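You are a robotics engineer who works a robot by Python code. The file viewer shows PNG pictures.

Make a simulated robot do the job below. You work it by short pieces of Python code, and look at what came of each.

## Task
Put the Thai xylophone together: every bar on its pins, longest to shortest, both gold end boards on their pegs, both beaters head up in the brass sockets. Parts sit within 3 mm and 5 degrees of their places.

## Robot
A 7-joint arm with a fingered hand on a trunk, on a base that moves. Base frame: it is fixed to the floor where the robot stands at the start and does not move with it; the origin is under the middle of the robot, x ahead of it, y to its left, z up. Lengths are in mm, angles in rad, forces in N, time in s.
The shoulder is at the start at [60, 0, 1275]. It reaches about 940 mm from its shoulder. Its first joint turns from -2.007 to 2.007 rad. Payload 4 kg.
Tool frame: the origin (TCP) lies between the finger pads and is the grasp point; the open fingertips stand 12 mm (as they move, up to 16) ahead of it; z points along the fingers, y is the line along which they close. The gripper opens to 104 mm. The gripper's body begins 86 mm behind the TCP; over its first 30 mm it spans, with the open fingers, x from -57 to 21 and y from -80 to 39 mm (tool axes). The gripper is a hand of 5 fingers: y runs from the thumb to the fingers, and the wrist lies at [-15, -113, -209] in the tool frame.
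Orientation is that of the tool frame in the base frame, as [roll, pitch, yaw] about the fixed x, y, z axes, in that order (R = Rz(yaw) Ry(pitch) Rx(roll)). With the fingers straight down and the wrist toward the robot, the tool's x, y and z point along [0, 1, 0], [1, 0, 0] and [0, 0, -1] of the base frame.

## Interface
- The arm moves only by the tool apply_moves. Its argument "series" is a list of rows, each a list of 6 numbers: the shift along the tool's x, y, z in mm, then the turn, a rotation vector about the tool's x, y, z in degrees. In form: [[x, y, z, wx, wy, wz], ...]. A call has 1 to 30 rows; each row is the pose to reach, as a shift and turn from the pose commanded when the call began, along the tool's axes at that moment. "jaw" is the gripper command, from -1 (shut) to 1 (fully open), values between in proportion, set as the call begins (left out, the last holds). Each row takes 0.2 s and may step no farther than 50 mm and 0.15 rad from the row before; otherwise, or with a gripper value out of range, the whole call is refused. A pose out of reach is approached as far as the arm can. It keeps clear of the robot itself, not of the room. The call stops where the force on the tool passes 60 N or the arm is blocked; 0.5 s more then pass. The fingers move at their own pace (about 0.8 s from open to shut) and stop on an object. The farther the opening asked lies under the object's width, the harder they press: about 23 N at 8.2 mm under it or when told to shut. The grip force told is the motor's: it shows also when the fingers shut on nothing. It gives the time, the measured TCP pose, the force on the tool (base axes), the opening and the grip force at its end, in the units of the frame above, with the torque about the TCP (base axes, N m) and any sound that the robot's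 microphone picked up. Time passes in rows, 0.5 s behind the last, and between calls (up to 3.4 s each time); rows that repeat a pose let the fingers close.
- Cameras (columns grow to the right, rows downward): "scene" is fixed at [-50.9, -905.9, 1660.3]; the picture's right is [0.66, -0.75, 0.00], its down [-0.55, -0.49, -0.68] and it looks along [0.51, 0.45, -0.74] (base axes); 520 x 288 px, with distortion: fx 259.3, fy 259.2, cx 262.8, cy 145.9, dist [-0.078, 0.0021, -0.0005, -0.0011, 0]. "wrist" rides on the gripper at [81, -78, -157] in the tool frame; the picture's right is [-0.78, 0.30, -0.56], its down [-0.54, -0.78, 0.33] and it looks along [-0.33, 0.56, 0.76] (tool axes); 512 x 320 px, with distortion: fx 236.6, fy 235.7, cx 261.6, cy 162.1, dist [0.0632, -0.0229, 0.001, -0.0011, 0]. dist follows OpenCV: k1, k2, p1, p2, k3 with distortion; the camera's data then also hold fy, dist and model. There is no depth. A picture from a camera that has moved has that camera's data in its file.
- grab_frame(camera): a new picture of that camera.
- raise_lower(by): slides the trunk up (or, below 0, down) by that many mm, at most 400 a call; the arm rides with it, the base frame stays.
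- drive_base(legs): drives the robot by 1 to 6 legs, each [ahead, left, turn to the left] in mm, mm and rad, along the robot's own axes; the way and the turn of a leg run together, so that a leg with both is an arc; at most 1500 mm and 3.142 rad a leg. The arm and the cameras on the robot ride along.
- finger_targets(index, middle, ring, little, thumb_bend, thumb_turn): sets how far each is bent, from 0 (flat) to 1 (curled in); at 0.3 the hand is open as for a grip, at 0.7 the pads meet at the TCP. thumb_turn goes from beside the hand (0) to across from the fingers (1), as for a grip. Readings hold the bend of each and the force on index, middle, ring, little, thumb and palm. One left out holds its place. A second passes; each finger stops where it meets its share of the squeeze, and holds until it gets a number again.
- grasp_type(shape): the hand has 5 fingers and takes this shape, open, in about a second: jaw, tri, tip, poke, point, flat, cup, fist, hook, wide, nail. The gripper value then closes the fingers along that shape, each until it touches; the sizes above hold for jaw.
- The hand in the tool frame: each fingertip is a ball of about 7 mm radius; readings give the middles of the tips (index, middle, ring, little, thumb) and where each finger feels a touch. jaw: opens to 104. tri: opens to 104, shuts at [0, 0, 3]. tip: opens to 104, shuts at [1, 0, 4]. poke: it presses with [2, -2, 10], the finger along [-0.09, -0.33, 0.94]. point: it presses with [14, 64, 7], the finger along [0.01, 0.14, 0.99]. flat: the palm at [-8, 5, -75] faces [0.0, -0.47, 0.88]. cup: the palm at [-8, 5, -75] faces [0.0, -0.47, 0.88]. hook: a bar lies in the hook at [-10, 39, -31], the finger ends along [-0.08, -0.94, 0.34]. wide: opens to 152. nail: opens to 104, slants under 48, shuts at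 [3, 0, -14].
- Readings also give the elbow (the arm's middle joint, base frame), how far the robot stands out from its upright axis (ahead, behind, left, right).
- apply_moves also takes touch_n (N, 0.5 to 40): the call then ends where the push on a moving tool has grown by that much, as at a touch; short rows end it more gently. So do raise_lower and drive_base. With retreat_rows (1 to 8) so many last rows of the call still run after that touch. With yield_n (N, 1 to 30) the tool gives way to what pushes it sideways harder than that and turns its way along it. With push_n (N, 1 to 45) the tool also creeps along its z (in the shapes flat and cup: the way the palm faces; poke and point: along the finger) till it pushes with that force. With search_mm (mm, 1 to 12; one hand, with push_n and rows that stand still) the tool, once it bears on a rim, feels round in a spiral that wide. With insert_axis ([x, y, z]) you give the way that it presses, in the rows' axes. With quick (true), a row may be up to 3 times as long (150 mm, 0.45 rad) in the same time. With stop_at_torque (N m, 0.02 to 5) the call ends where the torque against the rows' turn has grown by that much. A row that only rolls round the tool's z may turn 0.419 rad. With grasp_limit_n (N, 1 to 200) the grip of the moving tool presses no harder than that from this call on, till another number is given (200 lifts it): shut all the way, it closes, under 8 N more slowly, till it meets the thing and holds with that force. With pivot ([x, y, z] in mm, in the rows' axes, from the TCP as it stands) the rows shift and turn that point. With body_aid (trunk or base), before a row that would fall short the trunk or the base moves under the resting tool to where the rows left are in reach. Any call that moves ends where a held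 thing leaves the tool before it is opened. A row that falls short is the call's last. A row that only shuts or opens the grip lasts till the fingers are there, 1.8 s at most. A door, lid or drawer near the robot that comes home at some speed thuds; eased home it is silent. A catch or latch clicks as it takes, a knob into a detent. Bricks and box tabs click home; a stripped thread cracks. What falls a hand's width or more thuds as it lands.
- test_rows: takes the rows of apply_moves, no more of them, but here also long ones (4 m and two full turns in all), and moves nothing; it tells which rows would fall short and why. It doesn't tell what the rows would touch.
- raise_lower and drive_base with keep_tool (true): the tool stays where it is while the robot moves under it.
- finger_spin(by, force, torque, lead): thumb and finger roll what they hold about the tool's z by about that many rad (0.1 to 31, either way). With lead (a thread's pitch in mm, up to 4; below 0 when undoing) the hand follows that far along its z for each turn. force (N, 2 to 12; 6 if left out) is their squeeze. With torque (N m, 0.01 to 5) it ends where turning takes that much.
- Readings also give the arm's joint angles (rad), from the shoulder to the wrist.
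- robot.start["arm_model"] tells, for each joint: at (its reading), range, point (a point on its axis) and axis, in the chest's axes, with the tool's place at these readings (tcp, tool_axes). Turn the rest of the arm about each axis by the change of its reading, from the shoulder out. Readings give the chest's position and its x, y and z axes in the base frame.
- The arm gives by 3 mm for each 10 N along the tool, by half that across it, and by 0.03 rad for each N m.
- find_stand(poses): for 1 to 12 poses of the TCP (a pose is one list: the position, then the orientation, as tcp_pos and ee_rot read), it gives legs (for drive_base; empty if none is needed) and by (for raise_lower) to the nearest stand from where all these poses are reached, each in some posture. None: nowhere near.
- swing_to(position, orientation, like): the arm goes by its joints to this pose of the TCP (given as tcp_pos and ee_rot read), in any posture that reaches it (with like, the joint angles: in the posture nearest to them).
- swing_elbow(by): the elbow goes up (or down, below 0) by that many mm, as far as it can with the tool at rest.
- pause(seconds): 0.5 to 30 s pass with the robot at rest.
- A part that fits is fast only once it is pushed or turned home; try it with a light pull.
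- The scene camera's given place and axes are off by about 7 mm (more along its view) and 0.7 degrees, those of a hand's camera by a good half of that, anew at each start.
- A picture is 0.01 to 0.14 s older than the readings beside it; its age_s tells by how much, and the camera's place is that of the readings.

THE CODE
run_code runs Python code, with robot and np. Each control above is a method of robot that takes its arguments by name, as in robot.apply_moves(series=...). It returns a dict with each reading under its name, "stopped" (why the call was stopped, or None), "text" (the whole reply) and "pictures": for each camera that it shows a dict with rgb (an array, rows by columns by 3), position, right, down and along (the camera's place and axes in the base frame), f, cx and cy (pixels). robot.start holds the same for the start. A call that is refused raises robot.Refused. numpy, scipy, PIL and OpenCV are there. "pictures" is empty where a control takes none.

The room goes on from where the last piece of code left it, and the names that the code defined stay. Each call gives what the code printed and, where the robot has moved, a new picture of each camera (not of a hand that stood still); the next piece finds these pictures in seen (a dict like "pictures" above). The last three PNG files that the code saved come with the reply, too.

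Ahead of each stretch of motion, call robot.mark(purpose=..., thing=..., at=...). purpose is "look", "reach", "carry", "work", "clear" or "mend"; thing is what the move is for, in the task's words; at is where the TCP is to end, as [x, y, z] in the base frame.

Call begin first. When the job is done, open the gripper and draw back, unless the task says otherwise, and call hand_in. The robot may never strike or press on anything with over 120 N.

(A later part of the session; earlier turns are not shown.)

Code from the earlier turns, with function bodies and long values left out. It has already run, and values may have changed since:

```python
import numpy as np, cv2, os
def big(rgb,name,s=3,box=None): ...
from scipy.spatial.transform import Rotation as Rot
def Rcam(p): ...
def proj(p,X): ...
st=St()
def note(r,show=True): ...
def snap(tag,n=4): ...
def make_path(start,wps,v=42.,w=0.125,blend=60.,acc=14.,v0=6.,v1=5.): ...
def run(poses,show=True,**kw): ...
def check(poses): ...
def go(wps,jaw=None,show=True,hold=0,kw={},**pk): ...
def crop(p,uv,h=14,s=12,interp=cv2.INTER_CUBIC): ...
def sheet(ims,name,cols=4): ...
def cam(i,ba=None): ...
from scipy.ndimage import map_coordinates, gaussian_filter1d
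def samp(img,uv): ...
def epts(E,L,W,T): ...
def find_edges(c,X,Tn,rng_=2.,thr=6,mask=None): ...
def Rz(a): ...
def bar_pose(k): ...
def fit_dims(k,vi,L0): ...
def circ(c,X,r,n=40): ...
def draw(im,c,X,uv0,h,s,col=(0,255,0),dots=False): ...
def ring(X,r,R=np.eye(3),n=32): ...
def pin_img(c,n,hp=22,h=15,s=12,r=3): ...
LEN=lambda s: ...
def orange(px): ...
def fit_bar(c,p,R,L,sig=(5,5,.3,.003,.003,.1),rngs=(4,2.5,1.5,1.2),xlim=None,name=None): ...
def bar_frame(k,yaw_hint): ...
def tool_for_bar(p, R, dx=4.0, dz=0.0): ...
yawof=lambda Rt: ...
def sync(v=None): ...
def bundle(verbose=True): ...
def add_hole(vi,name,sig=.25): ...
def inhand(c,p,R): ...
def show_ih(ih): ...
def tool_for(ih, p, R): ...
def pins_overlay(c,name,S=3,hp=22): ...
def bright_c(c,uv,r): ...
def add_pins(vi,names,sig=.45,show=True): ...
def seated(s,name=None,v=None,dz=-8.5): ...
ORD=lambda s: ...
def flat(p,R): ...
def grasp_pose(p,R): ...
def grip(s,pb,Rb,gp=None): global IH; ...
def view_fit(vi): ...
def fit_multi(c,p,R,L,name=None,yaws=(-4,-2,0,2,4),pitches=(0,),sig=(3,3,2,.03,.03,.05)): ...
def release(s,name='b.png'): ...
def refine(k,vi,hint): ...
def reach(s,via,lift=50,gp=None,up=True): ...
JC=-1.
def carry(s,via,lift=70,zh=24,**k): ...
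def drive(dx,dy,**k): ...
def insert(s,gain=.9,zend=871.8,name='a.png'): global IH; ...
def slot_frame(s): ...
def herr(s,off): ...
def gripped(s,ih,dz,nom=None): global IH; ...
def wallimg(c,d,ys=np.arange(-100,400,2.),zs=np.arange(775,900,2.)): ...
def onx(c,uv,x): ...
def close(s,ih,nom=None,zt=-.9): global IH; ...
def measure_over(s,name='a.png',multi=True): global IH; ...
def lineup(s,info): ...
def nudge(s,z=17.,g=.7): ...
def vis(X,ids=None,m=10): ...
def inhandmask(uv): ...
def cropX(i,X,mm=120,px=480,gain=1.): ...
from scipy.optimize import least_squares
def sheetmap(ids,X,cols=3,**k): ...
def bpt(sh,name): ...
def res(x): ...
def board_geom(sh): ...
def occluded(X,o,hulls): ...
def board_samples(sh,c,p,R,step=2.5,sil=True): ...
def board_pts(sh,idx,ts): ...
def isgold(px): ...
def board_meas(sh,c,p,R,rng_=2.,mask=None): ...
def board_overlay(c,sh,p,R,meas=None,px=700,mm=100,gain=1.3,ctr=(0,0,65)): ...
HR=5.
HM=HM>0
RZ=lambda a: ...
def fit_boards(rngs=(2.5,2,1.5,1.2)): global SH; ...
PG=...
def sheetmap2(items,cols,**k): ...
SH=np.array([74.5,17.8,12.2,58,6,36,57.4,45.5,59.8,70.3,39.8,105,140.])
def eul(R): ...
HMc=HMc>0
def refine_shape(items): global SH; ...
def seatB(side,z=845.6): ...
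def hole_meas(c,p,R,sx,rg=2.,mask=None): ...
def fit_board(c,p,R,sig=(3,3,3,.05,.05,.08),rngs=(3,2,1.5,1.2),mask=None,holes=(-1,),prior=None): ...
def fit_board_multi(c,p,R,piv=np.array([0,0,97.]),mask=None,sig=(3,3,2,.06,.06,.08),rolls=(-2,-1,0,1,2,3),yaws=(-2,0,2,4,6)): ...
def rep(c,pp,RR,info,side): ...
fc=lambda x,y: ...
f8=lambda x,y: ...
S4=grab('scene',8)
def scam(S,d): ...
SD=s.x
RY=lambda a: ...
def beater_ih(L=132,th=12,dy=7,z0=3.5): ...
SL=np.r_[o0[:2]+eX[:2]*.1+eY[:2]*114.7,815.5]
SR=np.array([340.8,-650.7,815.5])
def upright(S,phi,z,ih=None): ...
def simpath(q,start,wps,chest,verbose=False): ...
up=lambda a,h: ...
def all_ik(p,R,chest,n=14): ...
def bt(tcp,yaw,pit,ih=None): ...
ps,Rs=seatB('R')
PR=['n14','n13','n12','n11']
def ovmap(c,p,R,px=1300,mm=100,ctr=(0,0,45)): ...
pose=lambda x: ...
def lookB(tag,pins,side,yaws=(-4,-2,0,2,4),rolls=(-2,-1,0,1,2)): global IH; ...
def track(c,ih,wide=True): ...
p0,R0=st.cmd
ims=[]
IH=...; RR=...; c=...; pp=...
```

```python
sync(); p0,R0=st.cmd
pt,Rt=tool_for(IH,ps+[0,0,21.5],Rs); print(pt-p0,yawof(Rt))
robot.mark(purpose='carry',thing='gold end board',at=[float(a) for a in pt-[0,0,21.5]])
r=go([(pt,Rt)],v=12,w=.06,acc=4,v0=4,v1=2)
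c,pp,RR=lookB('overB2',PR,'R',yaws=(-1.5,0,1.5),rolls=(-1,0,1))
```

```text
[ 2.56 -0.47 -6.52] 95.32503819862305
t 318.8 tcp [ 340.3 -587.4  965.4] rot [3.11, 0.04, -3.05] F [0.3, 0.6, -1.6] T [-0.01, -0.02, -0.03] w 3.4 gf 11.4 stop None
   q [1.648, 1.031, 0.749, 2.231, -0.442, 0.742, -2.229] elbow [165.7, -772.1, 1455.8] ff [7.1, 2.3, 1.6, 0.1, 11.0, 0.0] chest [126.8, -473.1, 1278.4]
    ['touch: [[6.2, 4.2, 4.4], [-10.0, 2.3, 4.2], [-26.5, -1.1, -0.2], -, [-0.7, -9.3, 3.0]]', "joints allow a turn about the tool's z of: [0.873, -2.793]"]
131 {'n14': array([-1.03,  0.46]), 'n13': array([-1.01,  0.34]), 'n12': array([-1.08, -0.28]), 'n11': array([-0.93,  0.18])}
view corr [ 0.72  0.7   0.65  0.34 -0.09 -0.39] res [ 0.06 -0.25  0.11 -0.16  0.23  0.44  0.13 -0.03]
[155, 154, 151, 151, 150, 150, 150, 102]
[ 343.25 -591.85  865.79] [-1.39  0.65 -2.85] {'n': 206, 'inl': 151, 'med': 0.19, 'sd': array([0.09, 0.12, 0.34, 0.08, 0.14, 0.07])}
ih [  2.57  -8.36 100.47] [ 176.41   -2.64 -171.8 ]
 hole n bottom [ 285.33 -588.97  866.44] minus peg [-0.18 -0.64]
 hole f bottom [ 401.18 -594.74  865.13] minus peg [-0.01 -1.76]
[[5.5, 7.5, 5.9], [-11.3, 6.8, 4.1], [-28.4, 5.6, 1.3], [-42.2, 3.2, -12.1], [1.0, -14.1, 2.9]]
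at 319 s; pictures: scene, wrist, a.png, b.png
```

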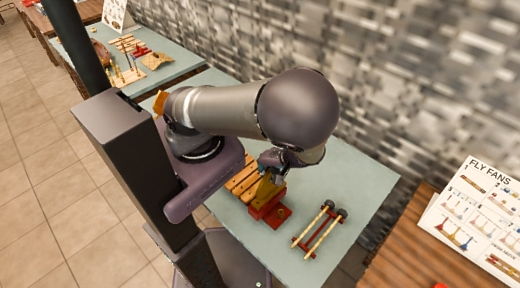

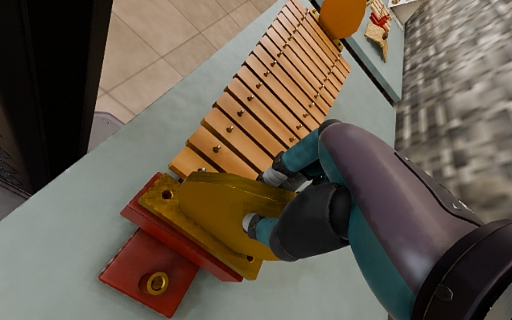

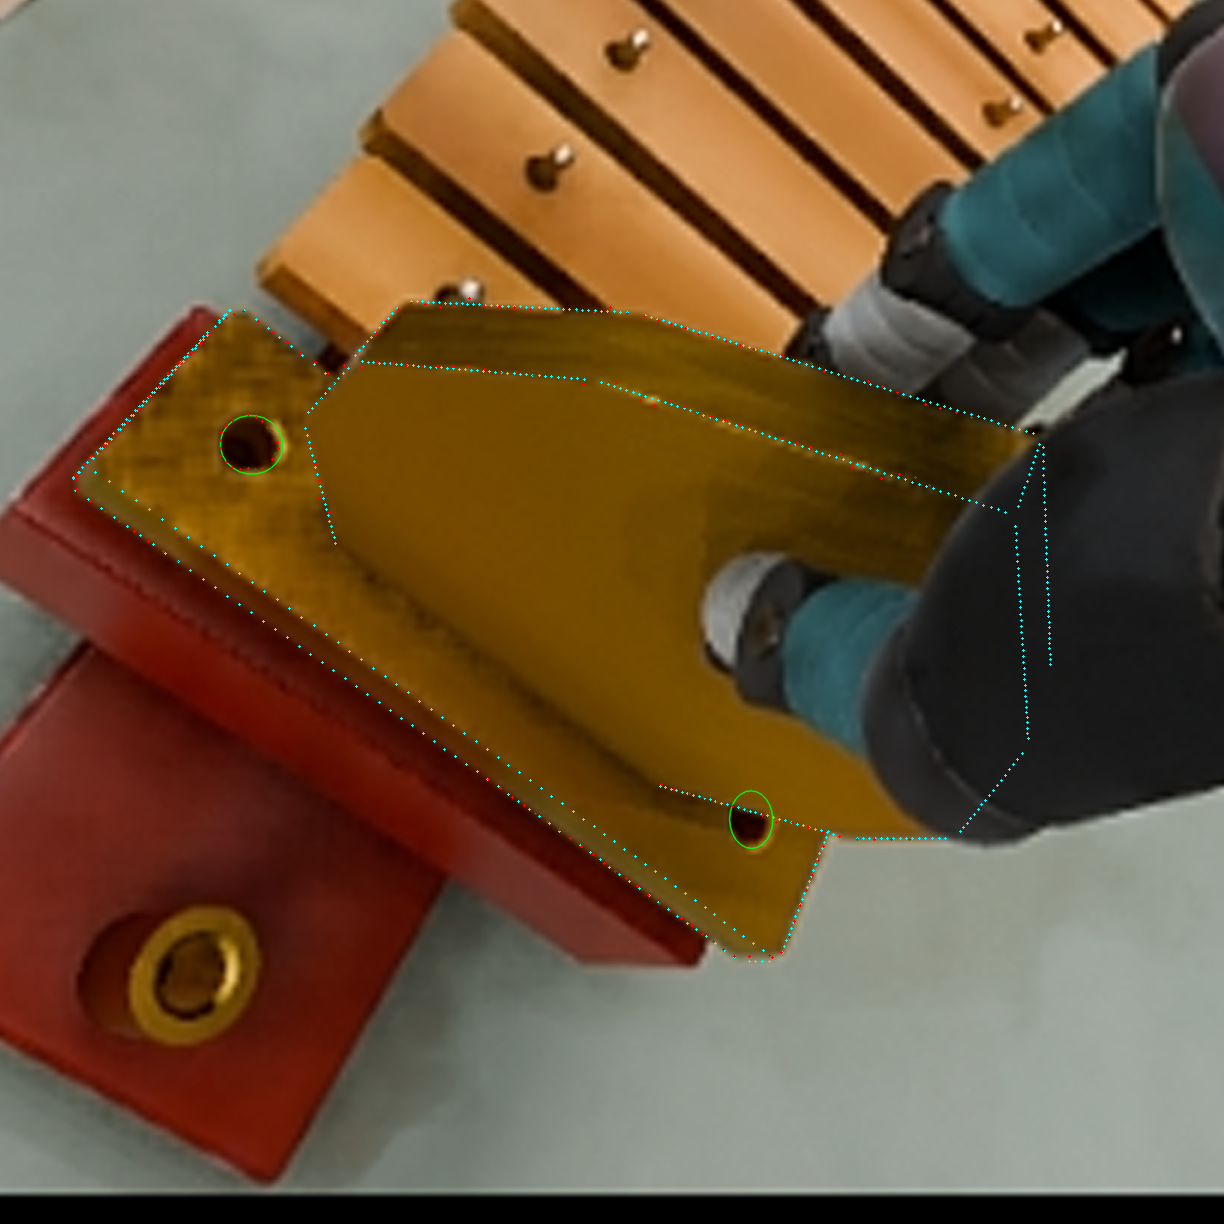

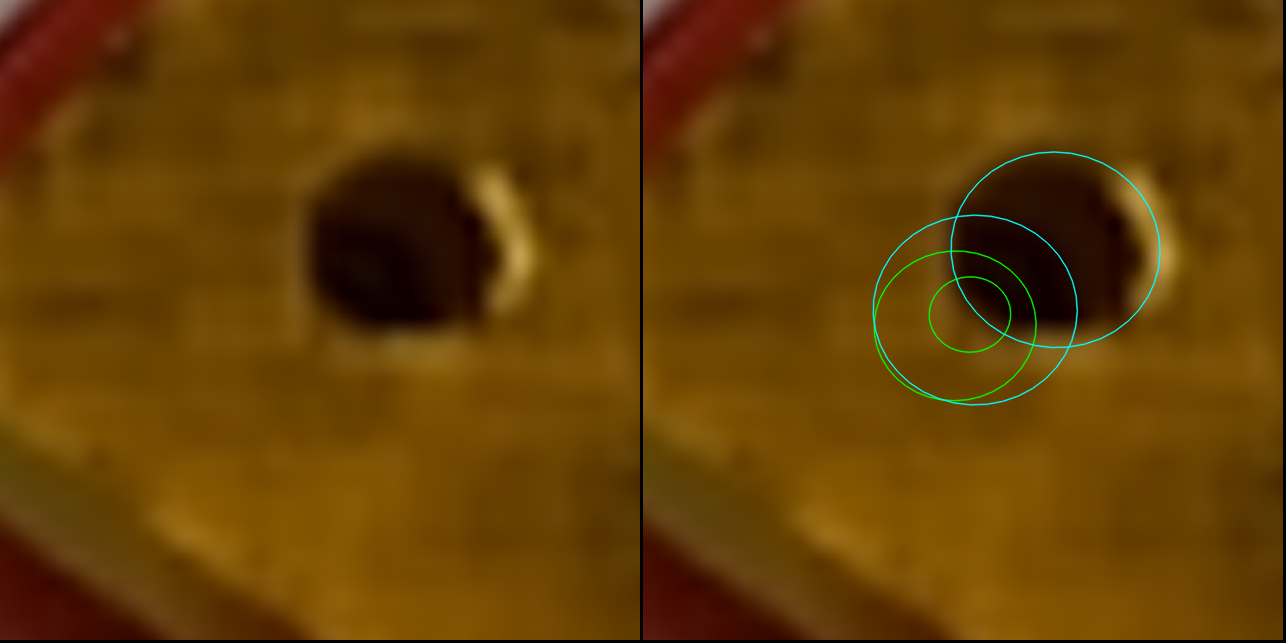

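```python
sync(); p0,R0=st.cmd
Rc=Rot.from_rotvec(np.radians([.8,-.3,.45])).as_matrix(); R1=Rc@R0
pb=np.r_[ps[:2],pp[2]]; p1=pb-R1@IH[0]; print(p1-p0)
poses=[(p1+[0,0,-z],R1) for z in(0.5,3,7,11,15,19,21.5,23.5,25)]
r=run(poses,touch_n=4.5)
c,pp,RR=lookB('inB2',PR,'R',yaws=(-1.5,0,1.5),rolls=(-1,0,1))
```

```text
[-0.47 -0.22  0.05]
t 320.9 tcp [ 340.7 -586.9  943.9] rot [3.097, 0.052, -3.042] F [-0.7, -0.2, 2.7] T [0.03, -0.03, 0.0] w 3.7 gf 10.8 stop None
   q [1.627, 1.105, 0.696, 2.197, -0.478, 0.712, -2.251] elbow [170.3, -785.4, 1435.3] ff [7.4, 2.2, 1.5, 0.0, 11.8, 0.1] chest [126.7, -473.2, 1278.5]
    ['touch: [[6.2, 3.2, 4.3], [-10.2, 0.3, 4.0], [-27.0, -1.4, -0.3], -, [0.0, -9.0, 3.9]]', "joints allow a turn about the tool's z of: [0.873, -2.793]"]
132 {'n14': array([-0.62,  0.09]), 'n13': array([ 0.11, -0.14]), 'n12': array([-0.06, -0.06]), 'n11': array([-0.37,  0.11])}
view corr [ 0.18  0.11  0.12  0.07 -0.03 -0.05] res [ 0.42 -0.09 -0.31  0.14 -0.12  0.05  0.2  -0.11]
[130, 128, 127, 127, 126, 125, 123, 122]
[ 344.1  -590.51  844.02] [-0.39 -0.19 -2.39] {'n': 182, 'inl': 117, 'med': 0.2, 'sd': array([0.1 , 0.14, 0.34, 0.1 , 0.15, 0.09])}
ih [  2.11  -8.13 100.18] [ 176.65   -2.43 -171.8 ]
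 hole n bottom [ 286.15 -588.08  843.82] minus peg [0.65 0.25]
 hole f bottom [ 402.05 -592.93  844.21] minus peg [0.86 0.05]
[[5.5, 7.5, 5.9], [-11.3, 6.8, 4.1], [-28.4, 5.6, 1.3], [-42.2, 3.2, -12.1], [1.0, -14.1, 2.9]]
at 321 s; pictures: scene, wrist, a.png, b.png
```

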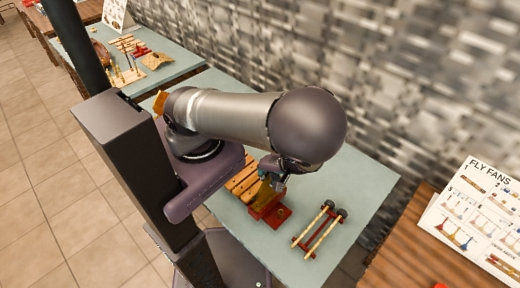

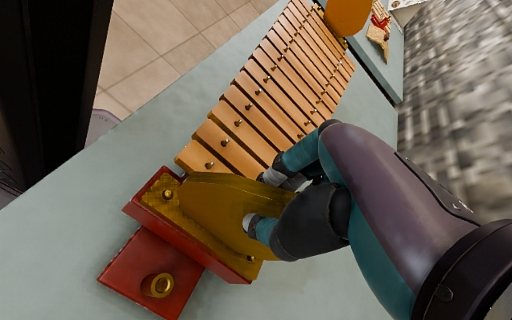

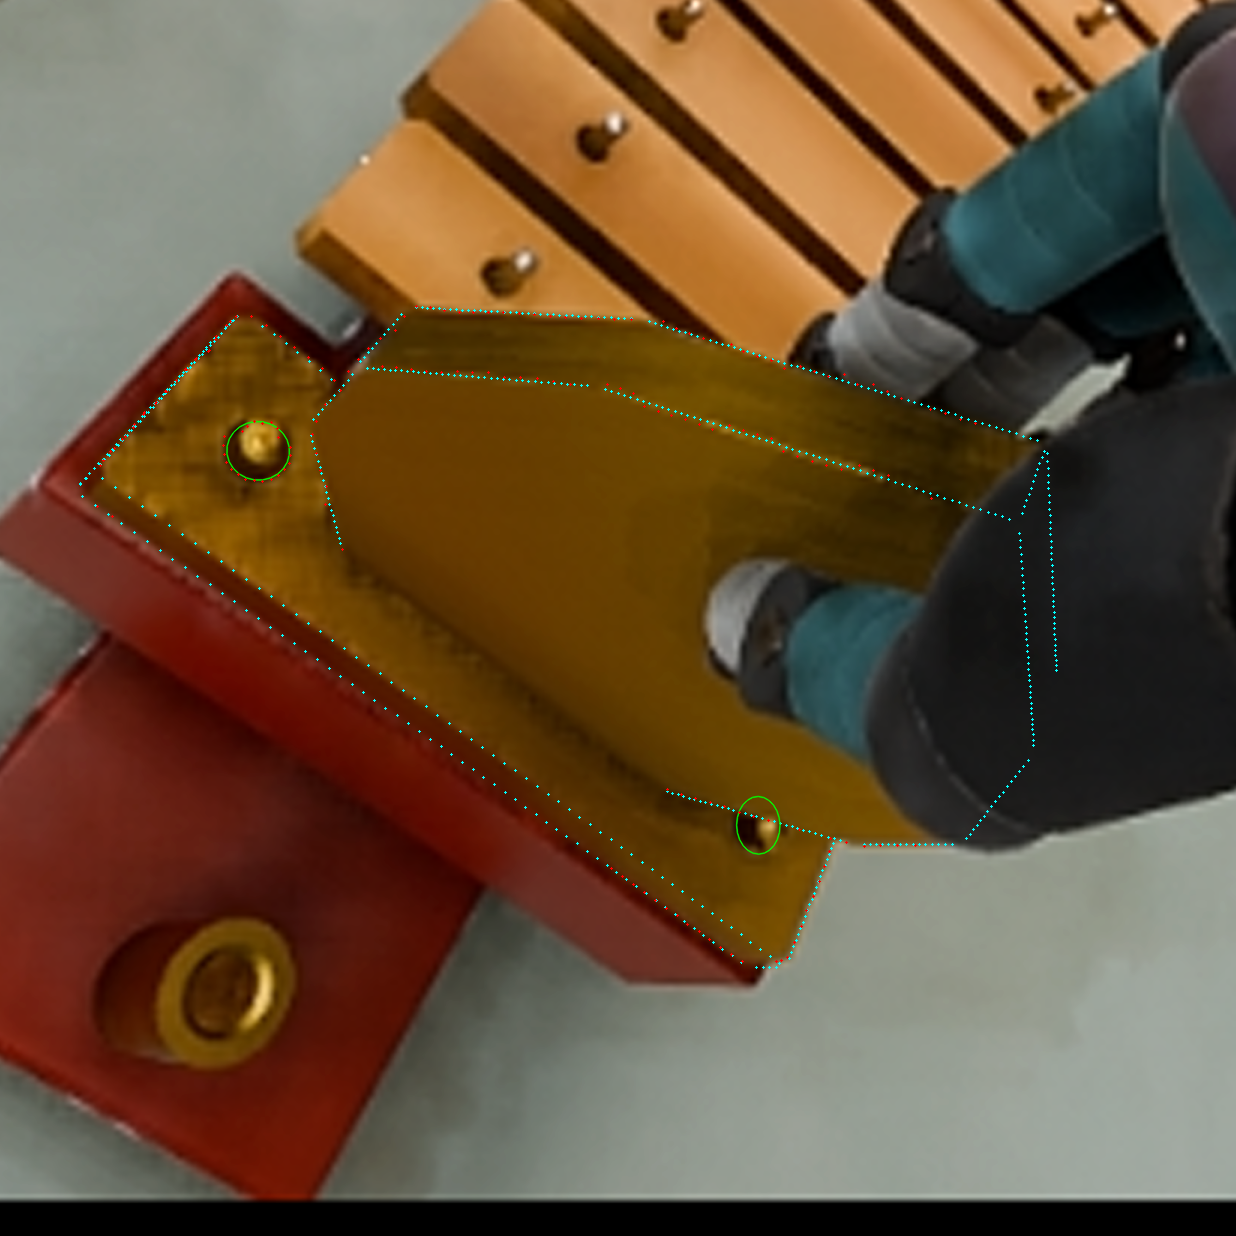

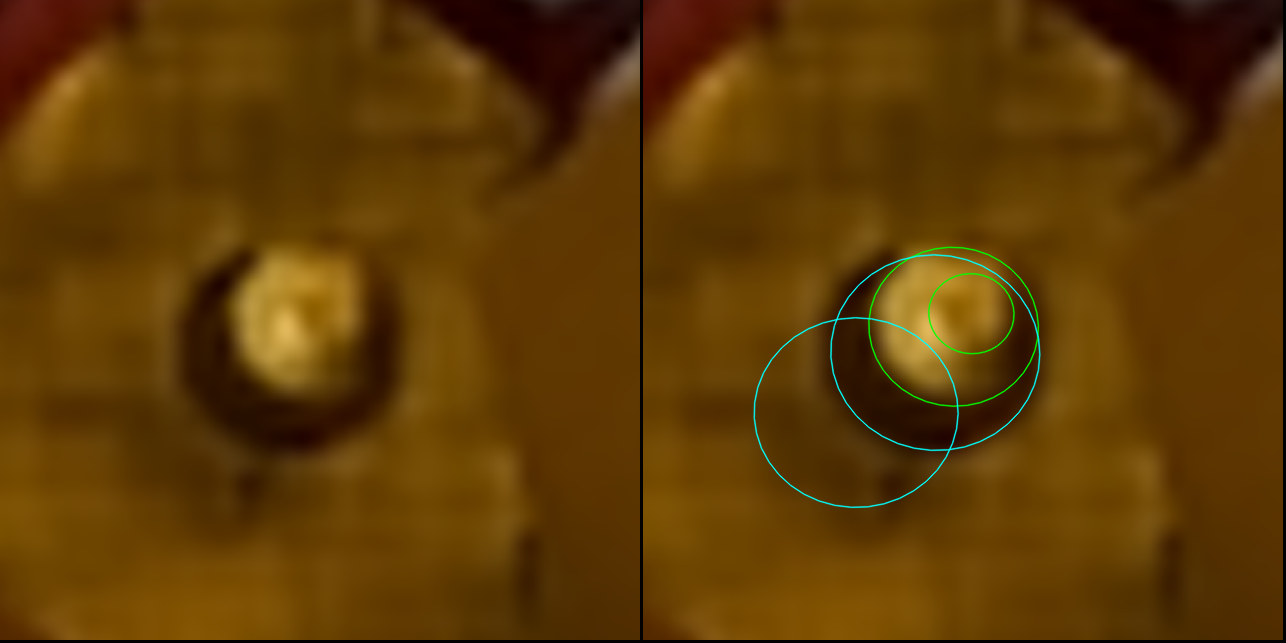

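```python
ihb=beater_ih(L=134,th=10,dy=8,z0=3.5); ihb=(ihb[0]+[0,-1.5,0],ihb[1])
gA=tool_for(ihb,np.array([274.3,-754.9,782.7]),RZ(-2.33)); print(gA[0],yawof(gA[1]))
JB=-0.346
sync(); p0,R0=st.cmd
hov=(gA[0]+[0,0,55],gA[1])
lift=make_path(st.cmd,[(p0+[0,0,85],R0,30),(np.array([385,-715,1010.]),gA[1],90),hov],v=38,acc=12,v0=4)
poses=[(p0,R0)]*2+lift; print(len(poses),check(poses)); print(np.round([a[0] for a in poses]))
robot.mark(purpose='clear',thing='gold end board',at=[float(a) for a in p0+[0,0,75]])
robot.mark(purpose='clear',thing='gold end board',at=[float(a) for a in poses[7][0]])
print(poses[7][0])
```

```text
[ 408.56 -757.8   786.15] 95.54768425700802
15 every row is in reach
fingertips at the last pose, as now bent (base frame): [[400.0, -750.0, 835.0], [417.0, -750.0, 833.0], [435.0, -750.0, 833.0], [451.0, -750.0, 843.0], [408.0, -772.0, 836.0]]
[[ 341. -587.  944.]
 [ 341. -587.  944.]
 [ 341. -587.  954.]
 [ 341. -587.  976.]
 [ 341. -588. 1009.]
 [ 347. -605. 1025.]
 [ 359. -639. 1022.]
 [ 371. -673. 1014.]
 [ 380. -700.  999.]
 [ 388. -720.  975.]
 [ 394. -732.  943.]
 [ 399. -741.  906.]
 [ 404. -750.  873.]
 [ 407. -755.  852.]
 [ 409. -758.  841.]]
[ 370.51 -672.98 1014.26]
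at 321 s; pictures: scene, wrist
```

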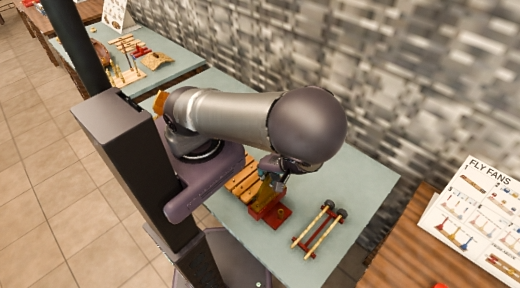

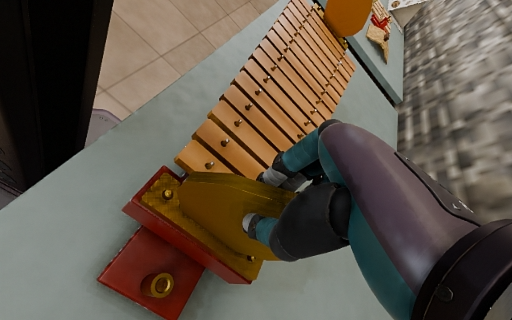

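```python
robot.mark(purpose='clear',thing='gold end board',at=[float(a) for a in p0])
r=run([(p0,R0)]*2,jaw=JB)
assert r['grip_width']>25
robot.mark(purpose='reach',thing='beater',at=[float(a) for a in gA[0]])
r=run(lift)
v=snap('hovA',6); c=cam(v['id']); print(v['id'],np.array(r['fingertips']).tolist())
big(v['rgb'],'a.png',3)
```

```text
t 322.7 tcp [ 340.4 -586.7  943.9] rot [3.097, 0.051, -3.041] F [-0.5, -0.8, 0.8] T [0.01, -0.02, -0.05] w 33.6 gf 0.0 stop None
   q [1.628, 1.105, 0.696, 2.199, -0.48, 0.712, -2.251] elbow [170.3, -785.4, 1435.3] ff [0.0, 0.0, 0.0, 0.0, 0.0, 0.0] chest [126.8, -473.1, 1278.4]
    ['mean force: [-0.02, 0.2, 0.12]', "joints allow a turn about the tool's z of: [0.873, -2.793]"]
t 325.9 tcp [ 408.1 -756.6  837.1] rot [3.138, -0.184, -3.047] F [0.0, 0.1, -0.2] T [0.01, 0.03, -0.01] w 33.9 gf 0.0 stop None
   q [1.353, 1.456, 0.585, 1.382, -0.511, 1.147, -2.251] elbow [263.0, -811.9, 1314.5] ff [0.1, 0.0, 0.0, 0.0, 0.1, 0.0] chest [127.5, -473.6, 1278.2]
    ["joints allow a turn about the tool's z of: [6.283, -1.571]"]
133 [[6.3, 24.2, 4.0], [-10.3, 23.9, 3.6], [-27.8, 24.9, 1.2], [-43.9, 25.9, -12.2], [0.9, -25.2, 2.6]]
at 326 s; pictures: scene, wrist, a.png
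```

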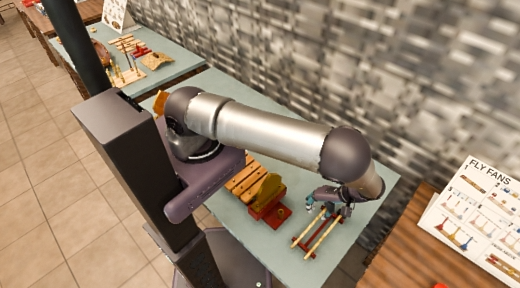

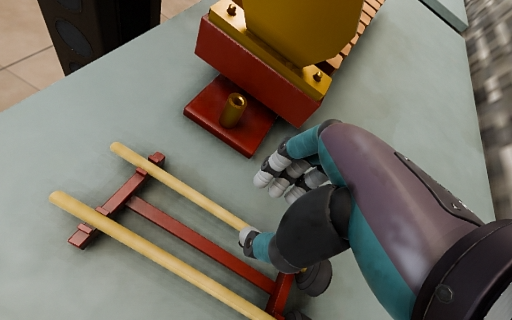

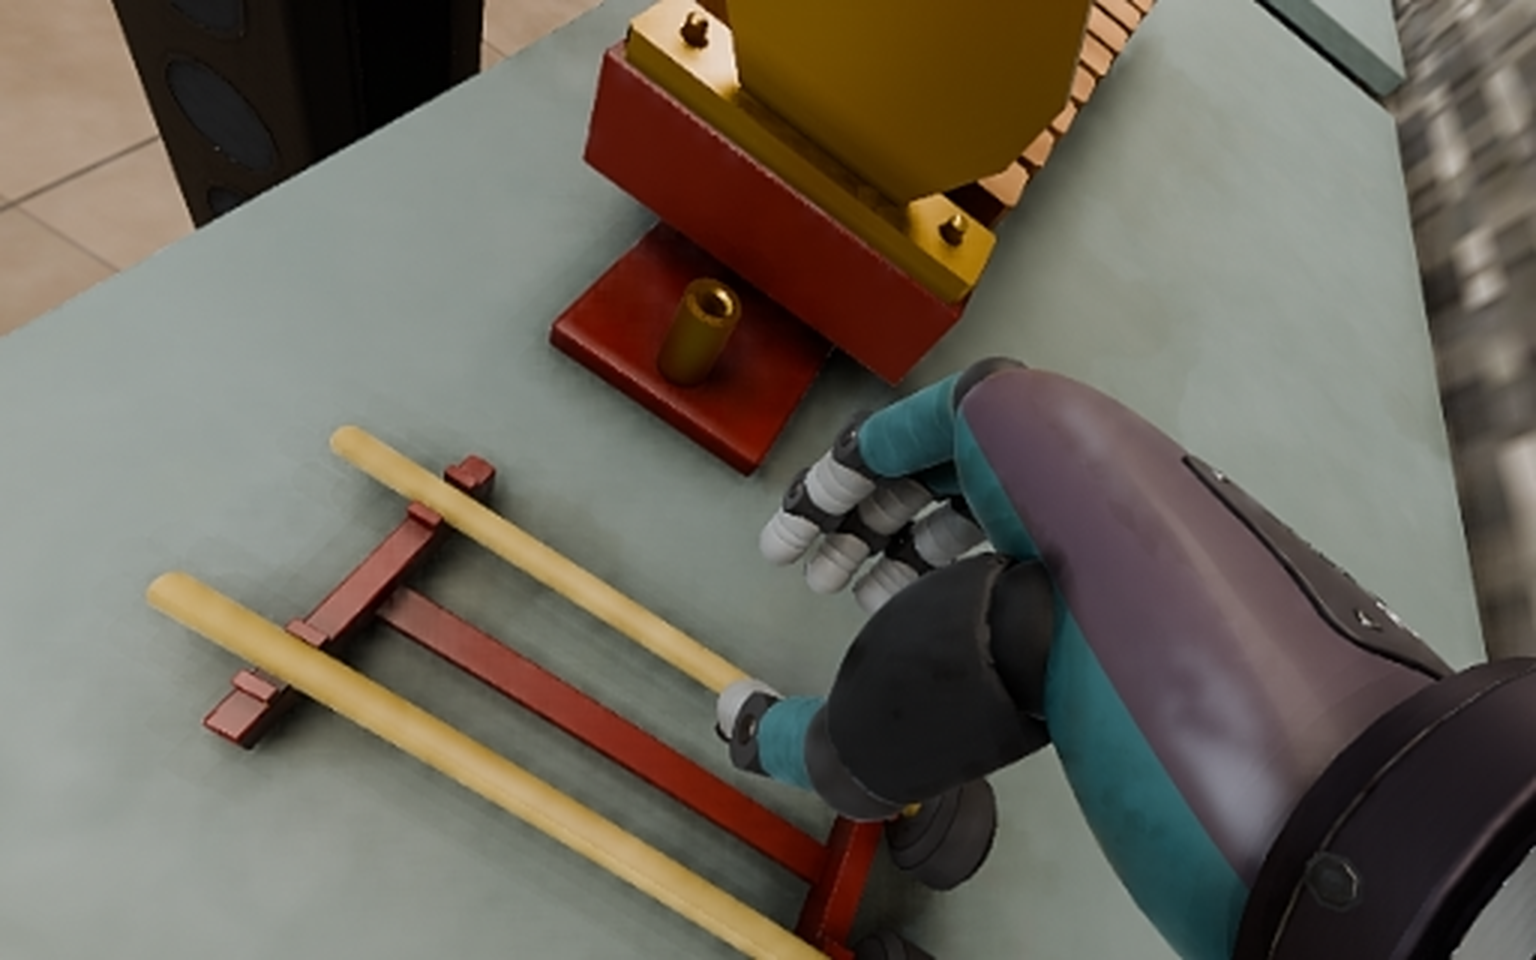

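```python
def perp(u):
    a=np.cross(u,[0,0,1.]) if abs(u[2])<.9 else np.cross(u,[1.,0,0]); a/=np.linalg.norm(a); return a,np.cross(u,a)
def stick_pts(c,t,u,rad,S,side,A):
    o=c['position']; w=o-t; w=w-u*(w@u); d=np.linalg.norm(w); e1=w/d; e2=np.cross(u,e1); k=rad/d
    X=t+S[:,None]*u+rad*(k*e1+side[:,None]*np.sqrt(1-k*k)*e2); T=np.tile(u,(len(S),1))
    sg=-1 if (o-t)@u>0 else -1
    # tail rim: the arc that bulges away from the stick in the picture
    sg=1 if (o-t)@u>0 else -1
    Xe=t+(rad-CH)*(sg*np.cos(A)[:,None]*e1+np.sin(A)[:,None]*e2); Te=-sg*np.sin(A)[:,None]*e1+np.cos(A)[:,None]*e2
    return np.r_[X,Xe],np.r_[T,Te]
CH=0.
def iswood(px):
    r,g,b=px[...,0],px[...,1],px[...,2]; return (r>g*1.04)&(g>.66*r)&(g>b*1.22)&(b>.2*r)&(r>55)
def stick_meas(c,t,u,rad,s0,s1,rg,mask=None,end=True):
    n=max(4,int(np.linalg.norm(np.diff(proj(c,[t+u*s0,t+u*s1]),axis=0))/2.5)); S=np.tile(np.linspace(s0,s1,n),2); side=np.repeat([-1.,1],n); A=np.linspace(-.8,.8,7) if end else np.zeros(0)
    X,T=stick_pts(c,t,u,rad,S,side,A); m,nn,ok=find_edges(c,X,T*.2,rg,mask=mask)
    ok&=iswood(samp(c['rgb'],m+nn*1.5))|iswood(samp(c['rgb'],m-nn*1.5))
    k=len(S); return S[ok[:k]],side[ok[:k]],A[ok[k:]],m[ok],nn[ok]
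def stick_res(c,t,u,rad,M):
    X,_=stick_pts(c,t,u,rad,*M[:3]); return ((proj(c,X)-M[3])*M[4]).sum(1)
def stick_overlay(c,t,u,rad,M=None,ctr=30,mm=50,px=700,L=200):
    X0=t+u*ctr; uv=proj(c,X0)[0]; d=(X0-c['position'])@Rcam(c); h=int(np.ceil(mm*c['f']/d[2])); s=max(1,int(px/(2*h))); im=crop(c,uv,h,s).copy()
    S=np.arange(0,L,1.); X,_=stick_pts(c,t,u,rad,np.tile(S,2),np.repeat([-1.,1],len(S)),np.linspace(-3.14,3.14,40)); draw(im,c,X,uv,h,s,(0,255,255),True)
    if M is not None:
        for q in (M[3]-uv+h)*s-.5: cv2.circle(im,(int(round(q[0])),int(round(q[1]))),2,(255,0,0),-1)
    return im
HMb=HM.astype(np.uint8); cv2.circle(HMb,(250,240),16,1,-1); HMb=HMb>0
udir=lambda yaw,pit:np.array([np.cos(yaw)*np.cos(pit),np.sin(yaw)*np.cos(pit),np.sin(pit)])
sc=scam(S4,SD)
x=np.r_[274.3,-754.9,782.7,-.041,0,273.3,-812.8,782.7,-.041,0,5.5]
cs=[(cam(133),HMb,1.),(cam(1),None,1.),(sc,None,.7)]
for rg in(3,2,1.5,1.2):
    MM=[(k,j,stick_meas(cc,x[5*k:5*k+3],udir(*x[5*k+3:5*k+5]),x[10],4,200,rg if j==0 else min(rg,1.3),mk,end=j==0)) for k in(0,1) for j,(cc,mk,w) in enumerate(cs)]
    def f(y):
        r=[stick_res(cs[j][0],y[5*k:5*k+3],udir(*y[5*k+3:5*k+5]),y[10]+(y[10+j] if j else 0),M)*cs[j][2]/.3 for k,j,M in MM]
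        return np.concatenate(r+[y[11:]/2,[(y[2]-y[7])/.3,(y[4]-y[9])/.002]])
    s=least_squares(f,np.r_[x[:11],0,0],loss='cauchy',f_scale=1.5,x_scale='jac'); x=s.x
print(np.round(x,3)); STK=[(x[5*k:5*k+3].copy(),udir(*x[5*k+3:5*k+5])) for k in(0,1)]; RAD=x[10]
sheet([stick_overlay(cs[j][0],*STK[k],RAD,M,ctr=20 if j==0 else 100,mm=32 if j==0 else 120) for k,j,M in MM if j<2],'a.png',2)
# socket rims
def rim_meas(c,S,rad,rg=1.5):
    a=np.linspace(0,2*np.pi,40,endpoint=False); X=S+np.c_[rad*np.cos(a),rad*np.sin(a),0*a]; T=np.c_[-np.sin(a),np.cos(a),0*a]*.1
    uv=proj(c,X); t=proj(c,X+T)-uv; t/=np.linalg.norm(t,axis=1,keepdims=True); n=np.c_[-t[:,1],t[:,0]]
    s=np.arange(-rg-1,rg+1.01,.125); pr=samp(c['rgb'],uv[:,None,:]+n[:,None,:]*s[None,:,None])
    g=np.linalg.norm(gaussian_filter1d(pr,4,axis=1,order=1)*8,axis=2)[:,8:-8]; j=g.argmax(1); ok=(j>0)&(j<g.shape[1]-1)&(g.max(1)>12)
    return a[ok],(uv+n*s[8:-8][j][:,None])[ok],n[ok]
def rim_res(c,S,rad,M): return ((proj(c,S+np.c_[rad*np.cos(M[0]),rad*np.sin(M[0]),0*M[0]])-M[1])*M[2]).sum(1)
def fit_rim(S,ids,rad=10.5):
    x=np.r_[S,rad]
    for rg in(2,1.5,1.2):
        MM=[rim_meas(cam(i),x[:3],x[3],rg) for i in ids]
        s=least_squares(lambda y:np.concatenate([rim_res(cam(i),y[:3],y[3],M)/.3 for i,M in zip(ids,MM)]),x,loss='cauchy',f_scale=1.5); x=s.x
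    print(np.round(x,2),[round(float(np.median(np.abs(rim_res(cam(i),x[:3],x[3],M)))),2) for i,M in zip(ids,MM)]); return x
xr=fit_rim(SR,[1,120,121,122,123,124,131,132,133]); xl=fit_rim(SL,[3,4,8,9,13,14,19])
def rim_overlay(i,x,c=None):
    c=c or cam(i); uv=proj(c,x[:3])[0]; im=crop(c,uv,22,9).copy(); a=np.linspace(0,2*np.pi,60)
    for rr in(x[3],6.5): draw(im,c,x[:3]+np.c_[rr*np.cos(a),rr*np.sin(a),0*a],uv,22,9,(0,255,255),True)
    return im
sheet([rim_overlay(i,xr) for i in(120,122,132,133)]+[rim_overlay(i,xl) for i in(3,4,8,9)],'b.png',4)
```

```text
[ 273.42 -754.38  783.72   -0.04   -0.    271.16 -811.88  783.89   -0.04   -0.      4.94   -0.75   -0.36]
[ 340.95 -650.76  815.46   11.  ] [0.08, 0.08, 0.17, 0.08, 0.17, 0.17, 0.2, 0.2, 0.18]
[372.72 138.15 816.23  11.  ] [0.13, 0.08, 0.17, 0.35, 0.32, 0.29, 0.17]
at 326 s; pictures: a.png, b.png
```

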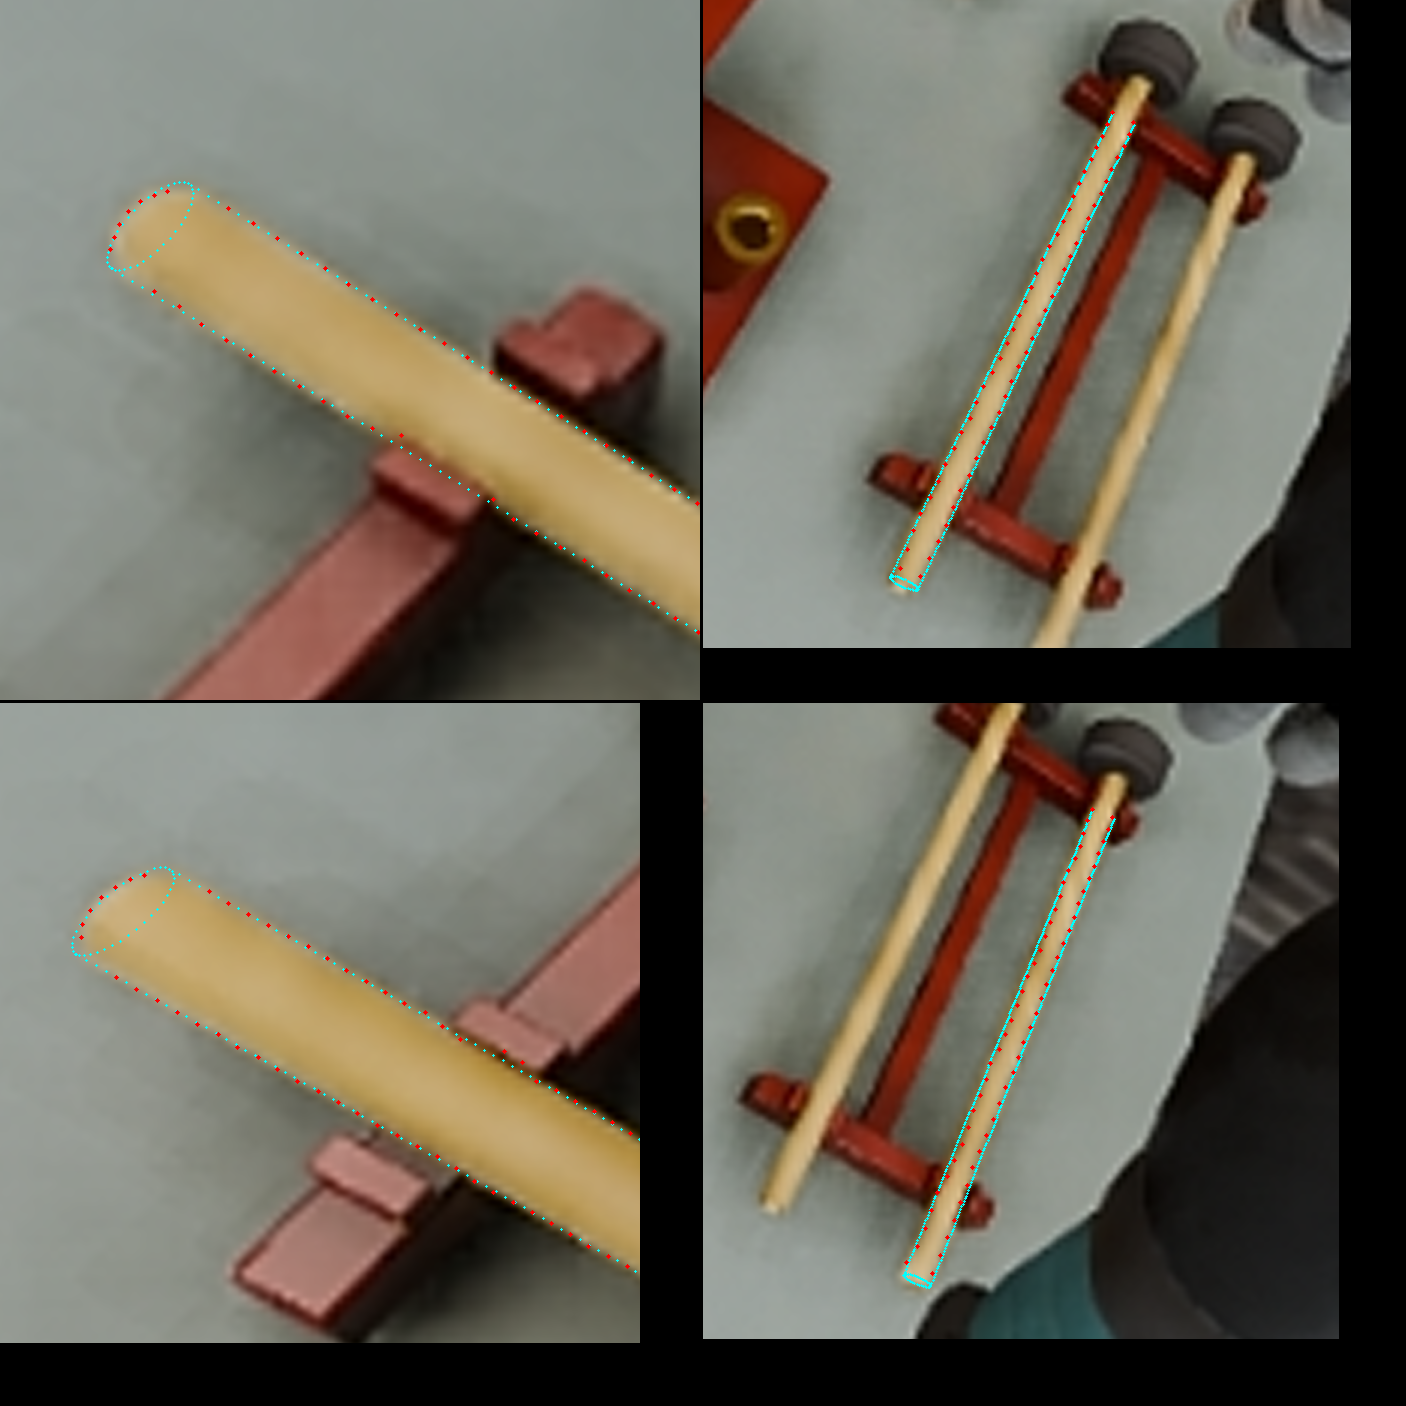

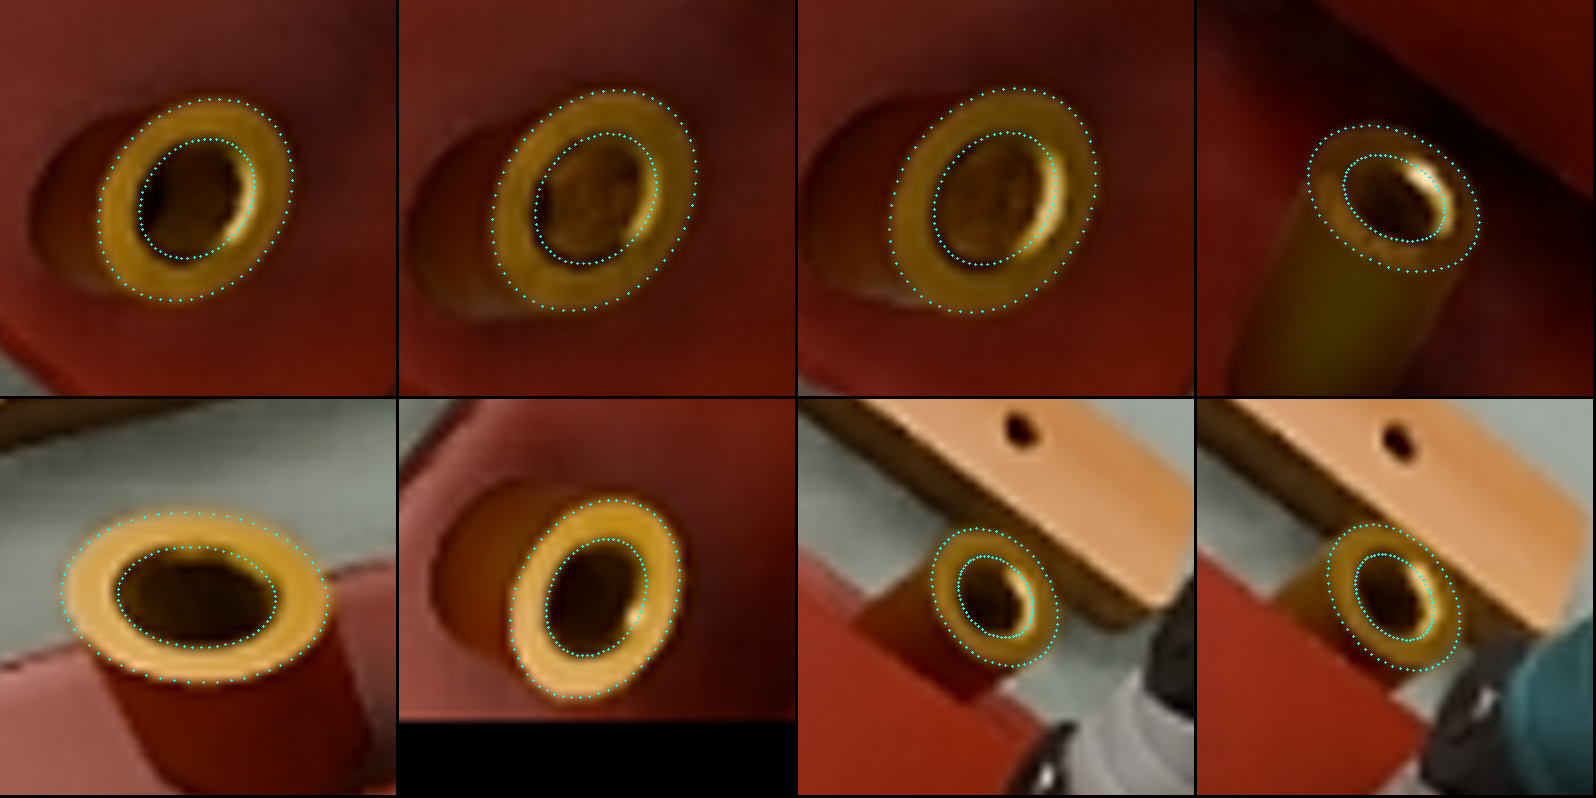

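```python
SR=xr[:3].copy(); SL=np.r_[xl[:2]+[0,.2],815.6]
def bframe(t,u):
    y=np.cross([0,0,1.],u); y/=np.linalg.norm(y); return t,np.c_[u,y,np.cross(u,y)]
gA=tool_for(ihb,*bframe(*STK[0])); sync(); print(gA[0],gA[0]-st.cmd[0])
r=go([(gA[0]+[0,0,.7],gA[1])],v=20,acc=6,v0=6,v1=2,kw=dict(touch_n=4.) if 0 else {})
v=snap('atA',6); c=cam(v['id'])
def fit_stick(c,t,u,sig,mask,s1=115,rngs=(3,2,1.5,1.2),extra=None,rad=None,end=True):
    rad=rad or RAD; a,b=perp(u); x=np.zeros(5)
    def pose(x):
        w=u+a*x[3]+b*x[4]; return t+x[:3],w/np.linalg.norm(w)
    for rg in rngs:
        M=stick_meas(c,*pose(x),rad,4,s1,rg,mask,end)
        s=least_squares(lambda y:np.r_[stick_res(c,*pose(y),rad,M)/.3,y/sig,extra(*pose(y)) if extra else []],x,loss='cauchy',f_scale=1.5,x_scale=[1,1,1,.01,.01]); x=s.x
    e=np.abs(stick_res(c,*pose(x),rad,M)); sd=np.sqrt(np.diag(np.linalg.pinv(s.jac.T@s.jac)))
    return (*pose(x),M,dict(n=len(e),inl=int((e<.4).sum()),med=round(float(np.median(e)),2),sd=np.round(sd*[1,1,1,57.3,57.3],2)))
def stick_ih(c,t,u):
    p,R=c['tool']; tt,uu=R.T@(t-p),R.T@u; s=-tt[0]/uu[0]
    print(' in hand: tail',np.round(tt,1),'at x=0',np.round(tt+s*uu,1),'L',round(s,1),'yaw',round(np.degrees(np.arctan2(-uu[1],-uu[0])),1),'theta',round(np.degrees(np.arcsin(-uu[2])),1)); return tt,uu
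t,u,M,info=fit_stick(c,*STK[0],np.array([1,1,.5,.005,.002]),HMb); print(t,u,info); sih=stick_ih(c,t,u)
sheet([stick_overlay(c,t,u,RAD,M,ctr=80,mm=110,px=1200)],'a.png',1)
```

```text
[ 407.69 -757.1   786.73] [ -1.25   0.44 -51.19]
t 327.2 tcp [ 406.5 -757.2  787.8] rot [3.141, -0.179, -3.037] F [0.0, 0.0, -0.2] T [0.0, -0.02, -0.01] w 33.9 gf 0.0 stop None
   q [1.323, 1.571, 0.552, 1.283, -0.532, 1.114, -2.288] elbow [275.7, -812.6, 1277.6] ff [0.1, 0.0, 0.0, 0.1, 0.1, 0.0] chest [127.1, -473.3, 1278.1]
    ["joints allow a turn about the tool's z of: [4.014, -1.396]"]
[ 272.15 -754.73  782.59] [ 1.   -0.04 -0.  ] {'n': 118, 'inl': 113, 'med': 0.05, 'sd': array([0.43, 0.39, 0.78, 0.07, 0.11])}
 in hand: tail [130.3  16.9  28.9] at x=0 [ 0.  -1.9  6. ] L 133.6 yaw 8.2 theta 9.9
at 327 s; pictures: scene, wrist, a.png
```

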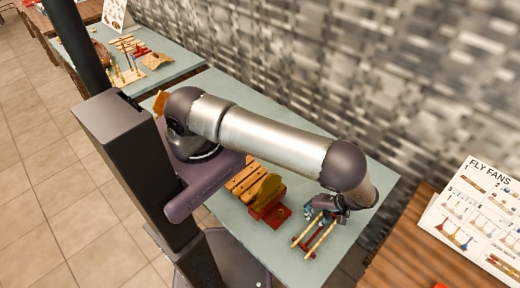

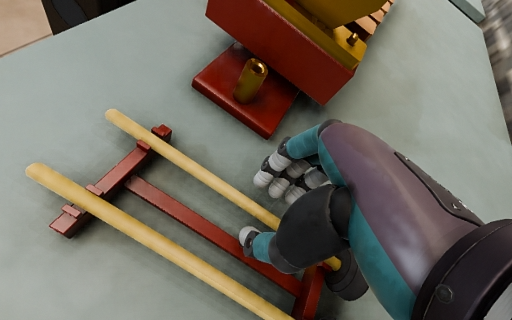

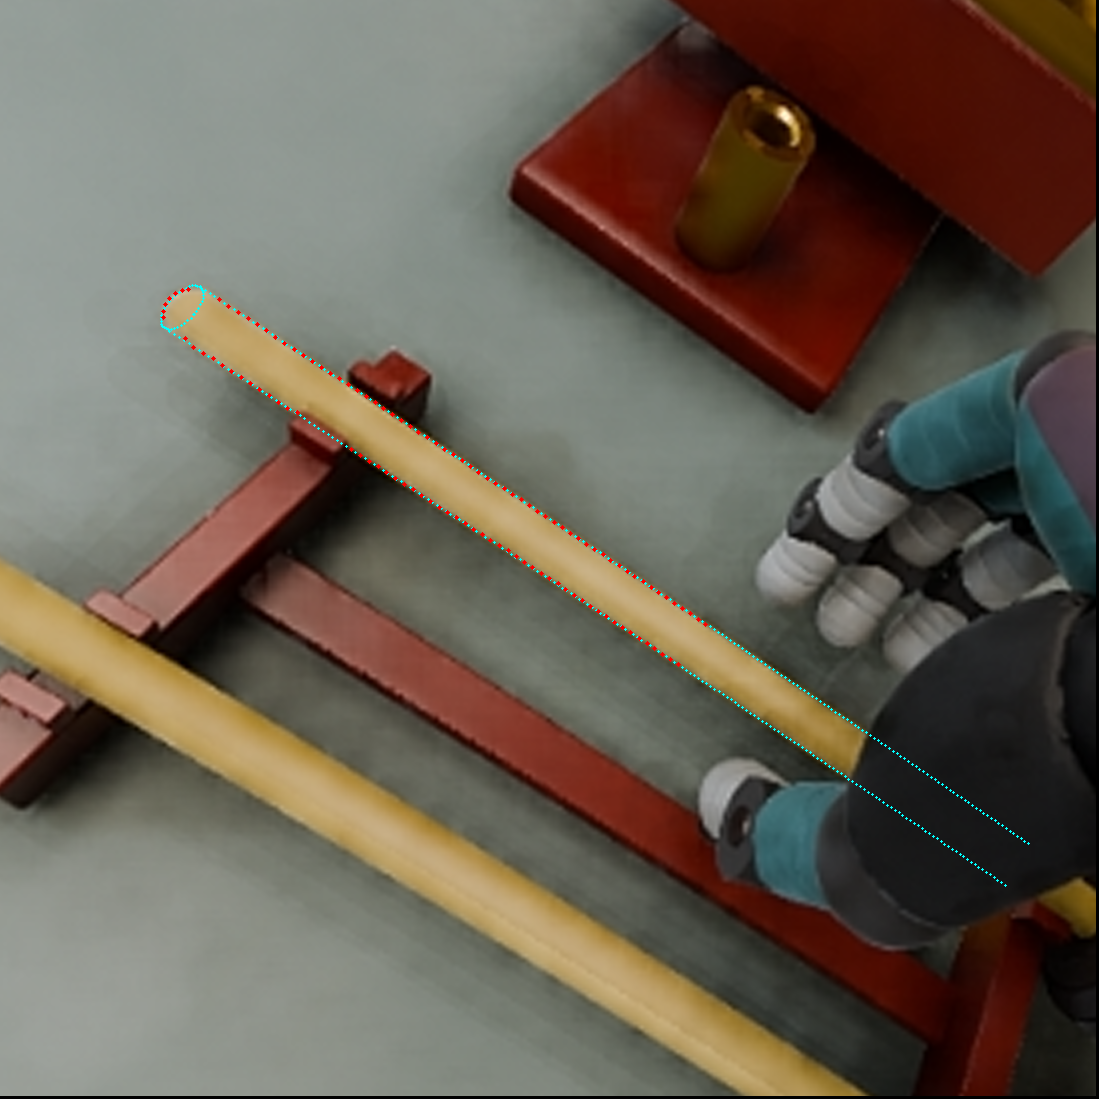

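```python
sync(); p0,R0=st.cmd
r=run([(p0+[.8,0,-2.6],R0)])
r=note(robot.apply_moves(series=[[0]*6]*5,jaw=JC,grasp_limit_n=7.))
print(np.array(r['fingertips']).tolist())
v=snap('gripA',6); c=cam(v['id']); sync()
t,u,M,info=fit_stick(c,*STK[0],np.array([1,3,1,.03,.01]),HMc,rngs=(5,3,2,1.2)); print(t,u,info); sih=stick_ih(c,t,u)
sheet([stick_overlay(c,t,u,RAD,M,ctr=100,mm=120,px=1300)],'a.png',1)
```

```text
t 327.7 tcp [ 409.9 -757.5  785.7] rot [-3.14, -0.179, -3.037] F [0.3, 0.1, -0.1] T [0.03, 0.0, -0.03] w 33.9 gf 0.0 stop None
   q [1.319, 1.578, 0.552, 1.272, -0.532, 1.114, -2.29] elbow [273.7, -808.0, 1273.3] ff [0.1, 0.0, 0.1, 0.1, 0.1, 0.0] chest [127.2, -473.3, 1278.1]
    ["joints allow a turn about the tool's z of: [4.014, -1.396]"]
t 330.0 tcp [ 409.8 -757.1  785.6] rot [-3.14, -0.179, -3.036] F [-0.6, 1.8, 0.5] T [0.04, 0.03, 0.02] w 4.9 gf 6.9 stop None
   q [1.319, 1.578, 0.552, 1.272, -0.532, 1.114, -2.29] elbow [275.5, -809.1, 1274.4] ff [3.8, 2.2, 1.6, 0.0, 6.6, 0.1] chest [127.1, -473.2, 1278.1]
    ['mean force: [0.03, 0.29, -0.01]', 'touch: [[7.1, 4.6, 3.8], [-9.9, 1.4, 1.7], [-27.3, -0.7, -1.0], -, [-1.6, -7.1, 2.1]]', "joints allow a turn about the tool's z of: [4.014, -1.396]"]
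[[5.6, 9.3, 4.2], [-10.9, 6.3, 3.8], [-28.7, 4.4, 1.3], [-42.2, 3.1, -11.8], [0.0, -13.1, 2.4]]
[ 273.01 -754.44  783.65] [ 1.   -0.04 -0.01] {'n': 122, 'inl': 117, 'med': 0.04, 'sd': array([0.37, 0.35, 0.69, 0.28, 0.59])}
 in hand: tail [132.7  17.6  25.7] at x=0 [ 0.  -1.8  3.1] L 136.0 yaw 8.3 theta 9.6
at 330 s; pictures: scene, wrist, a.png
```

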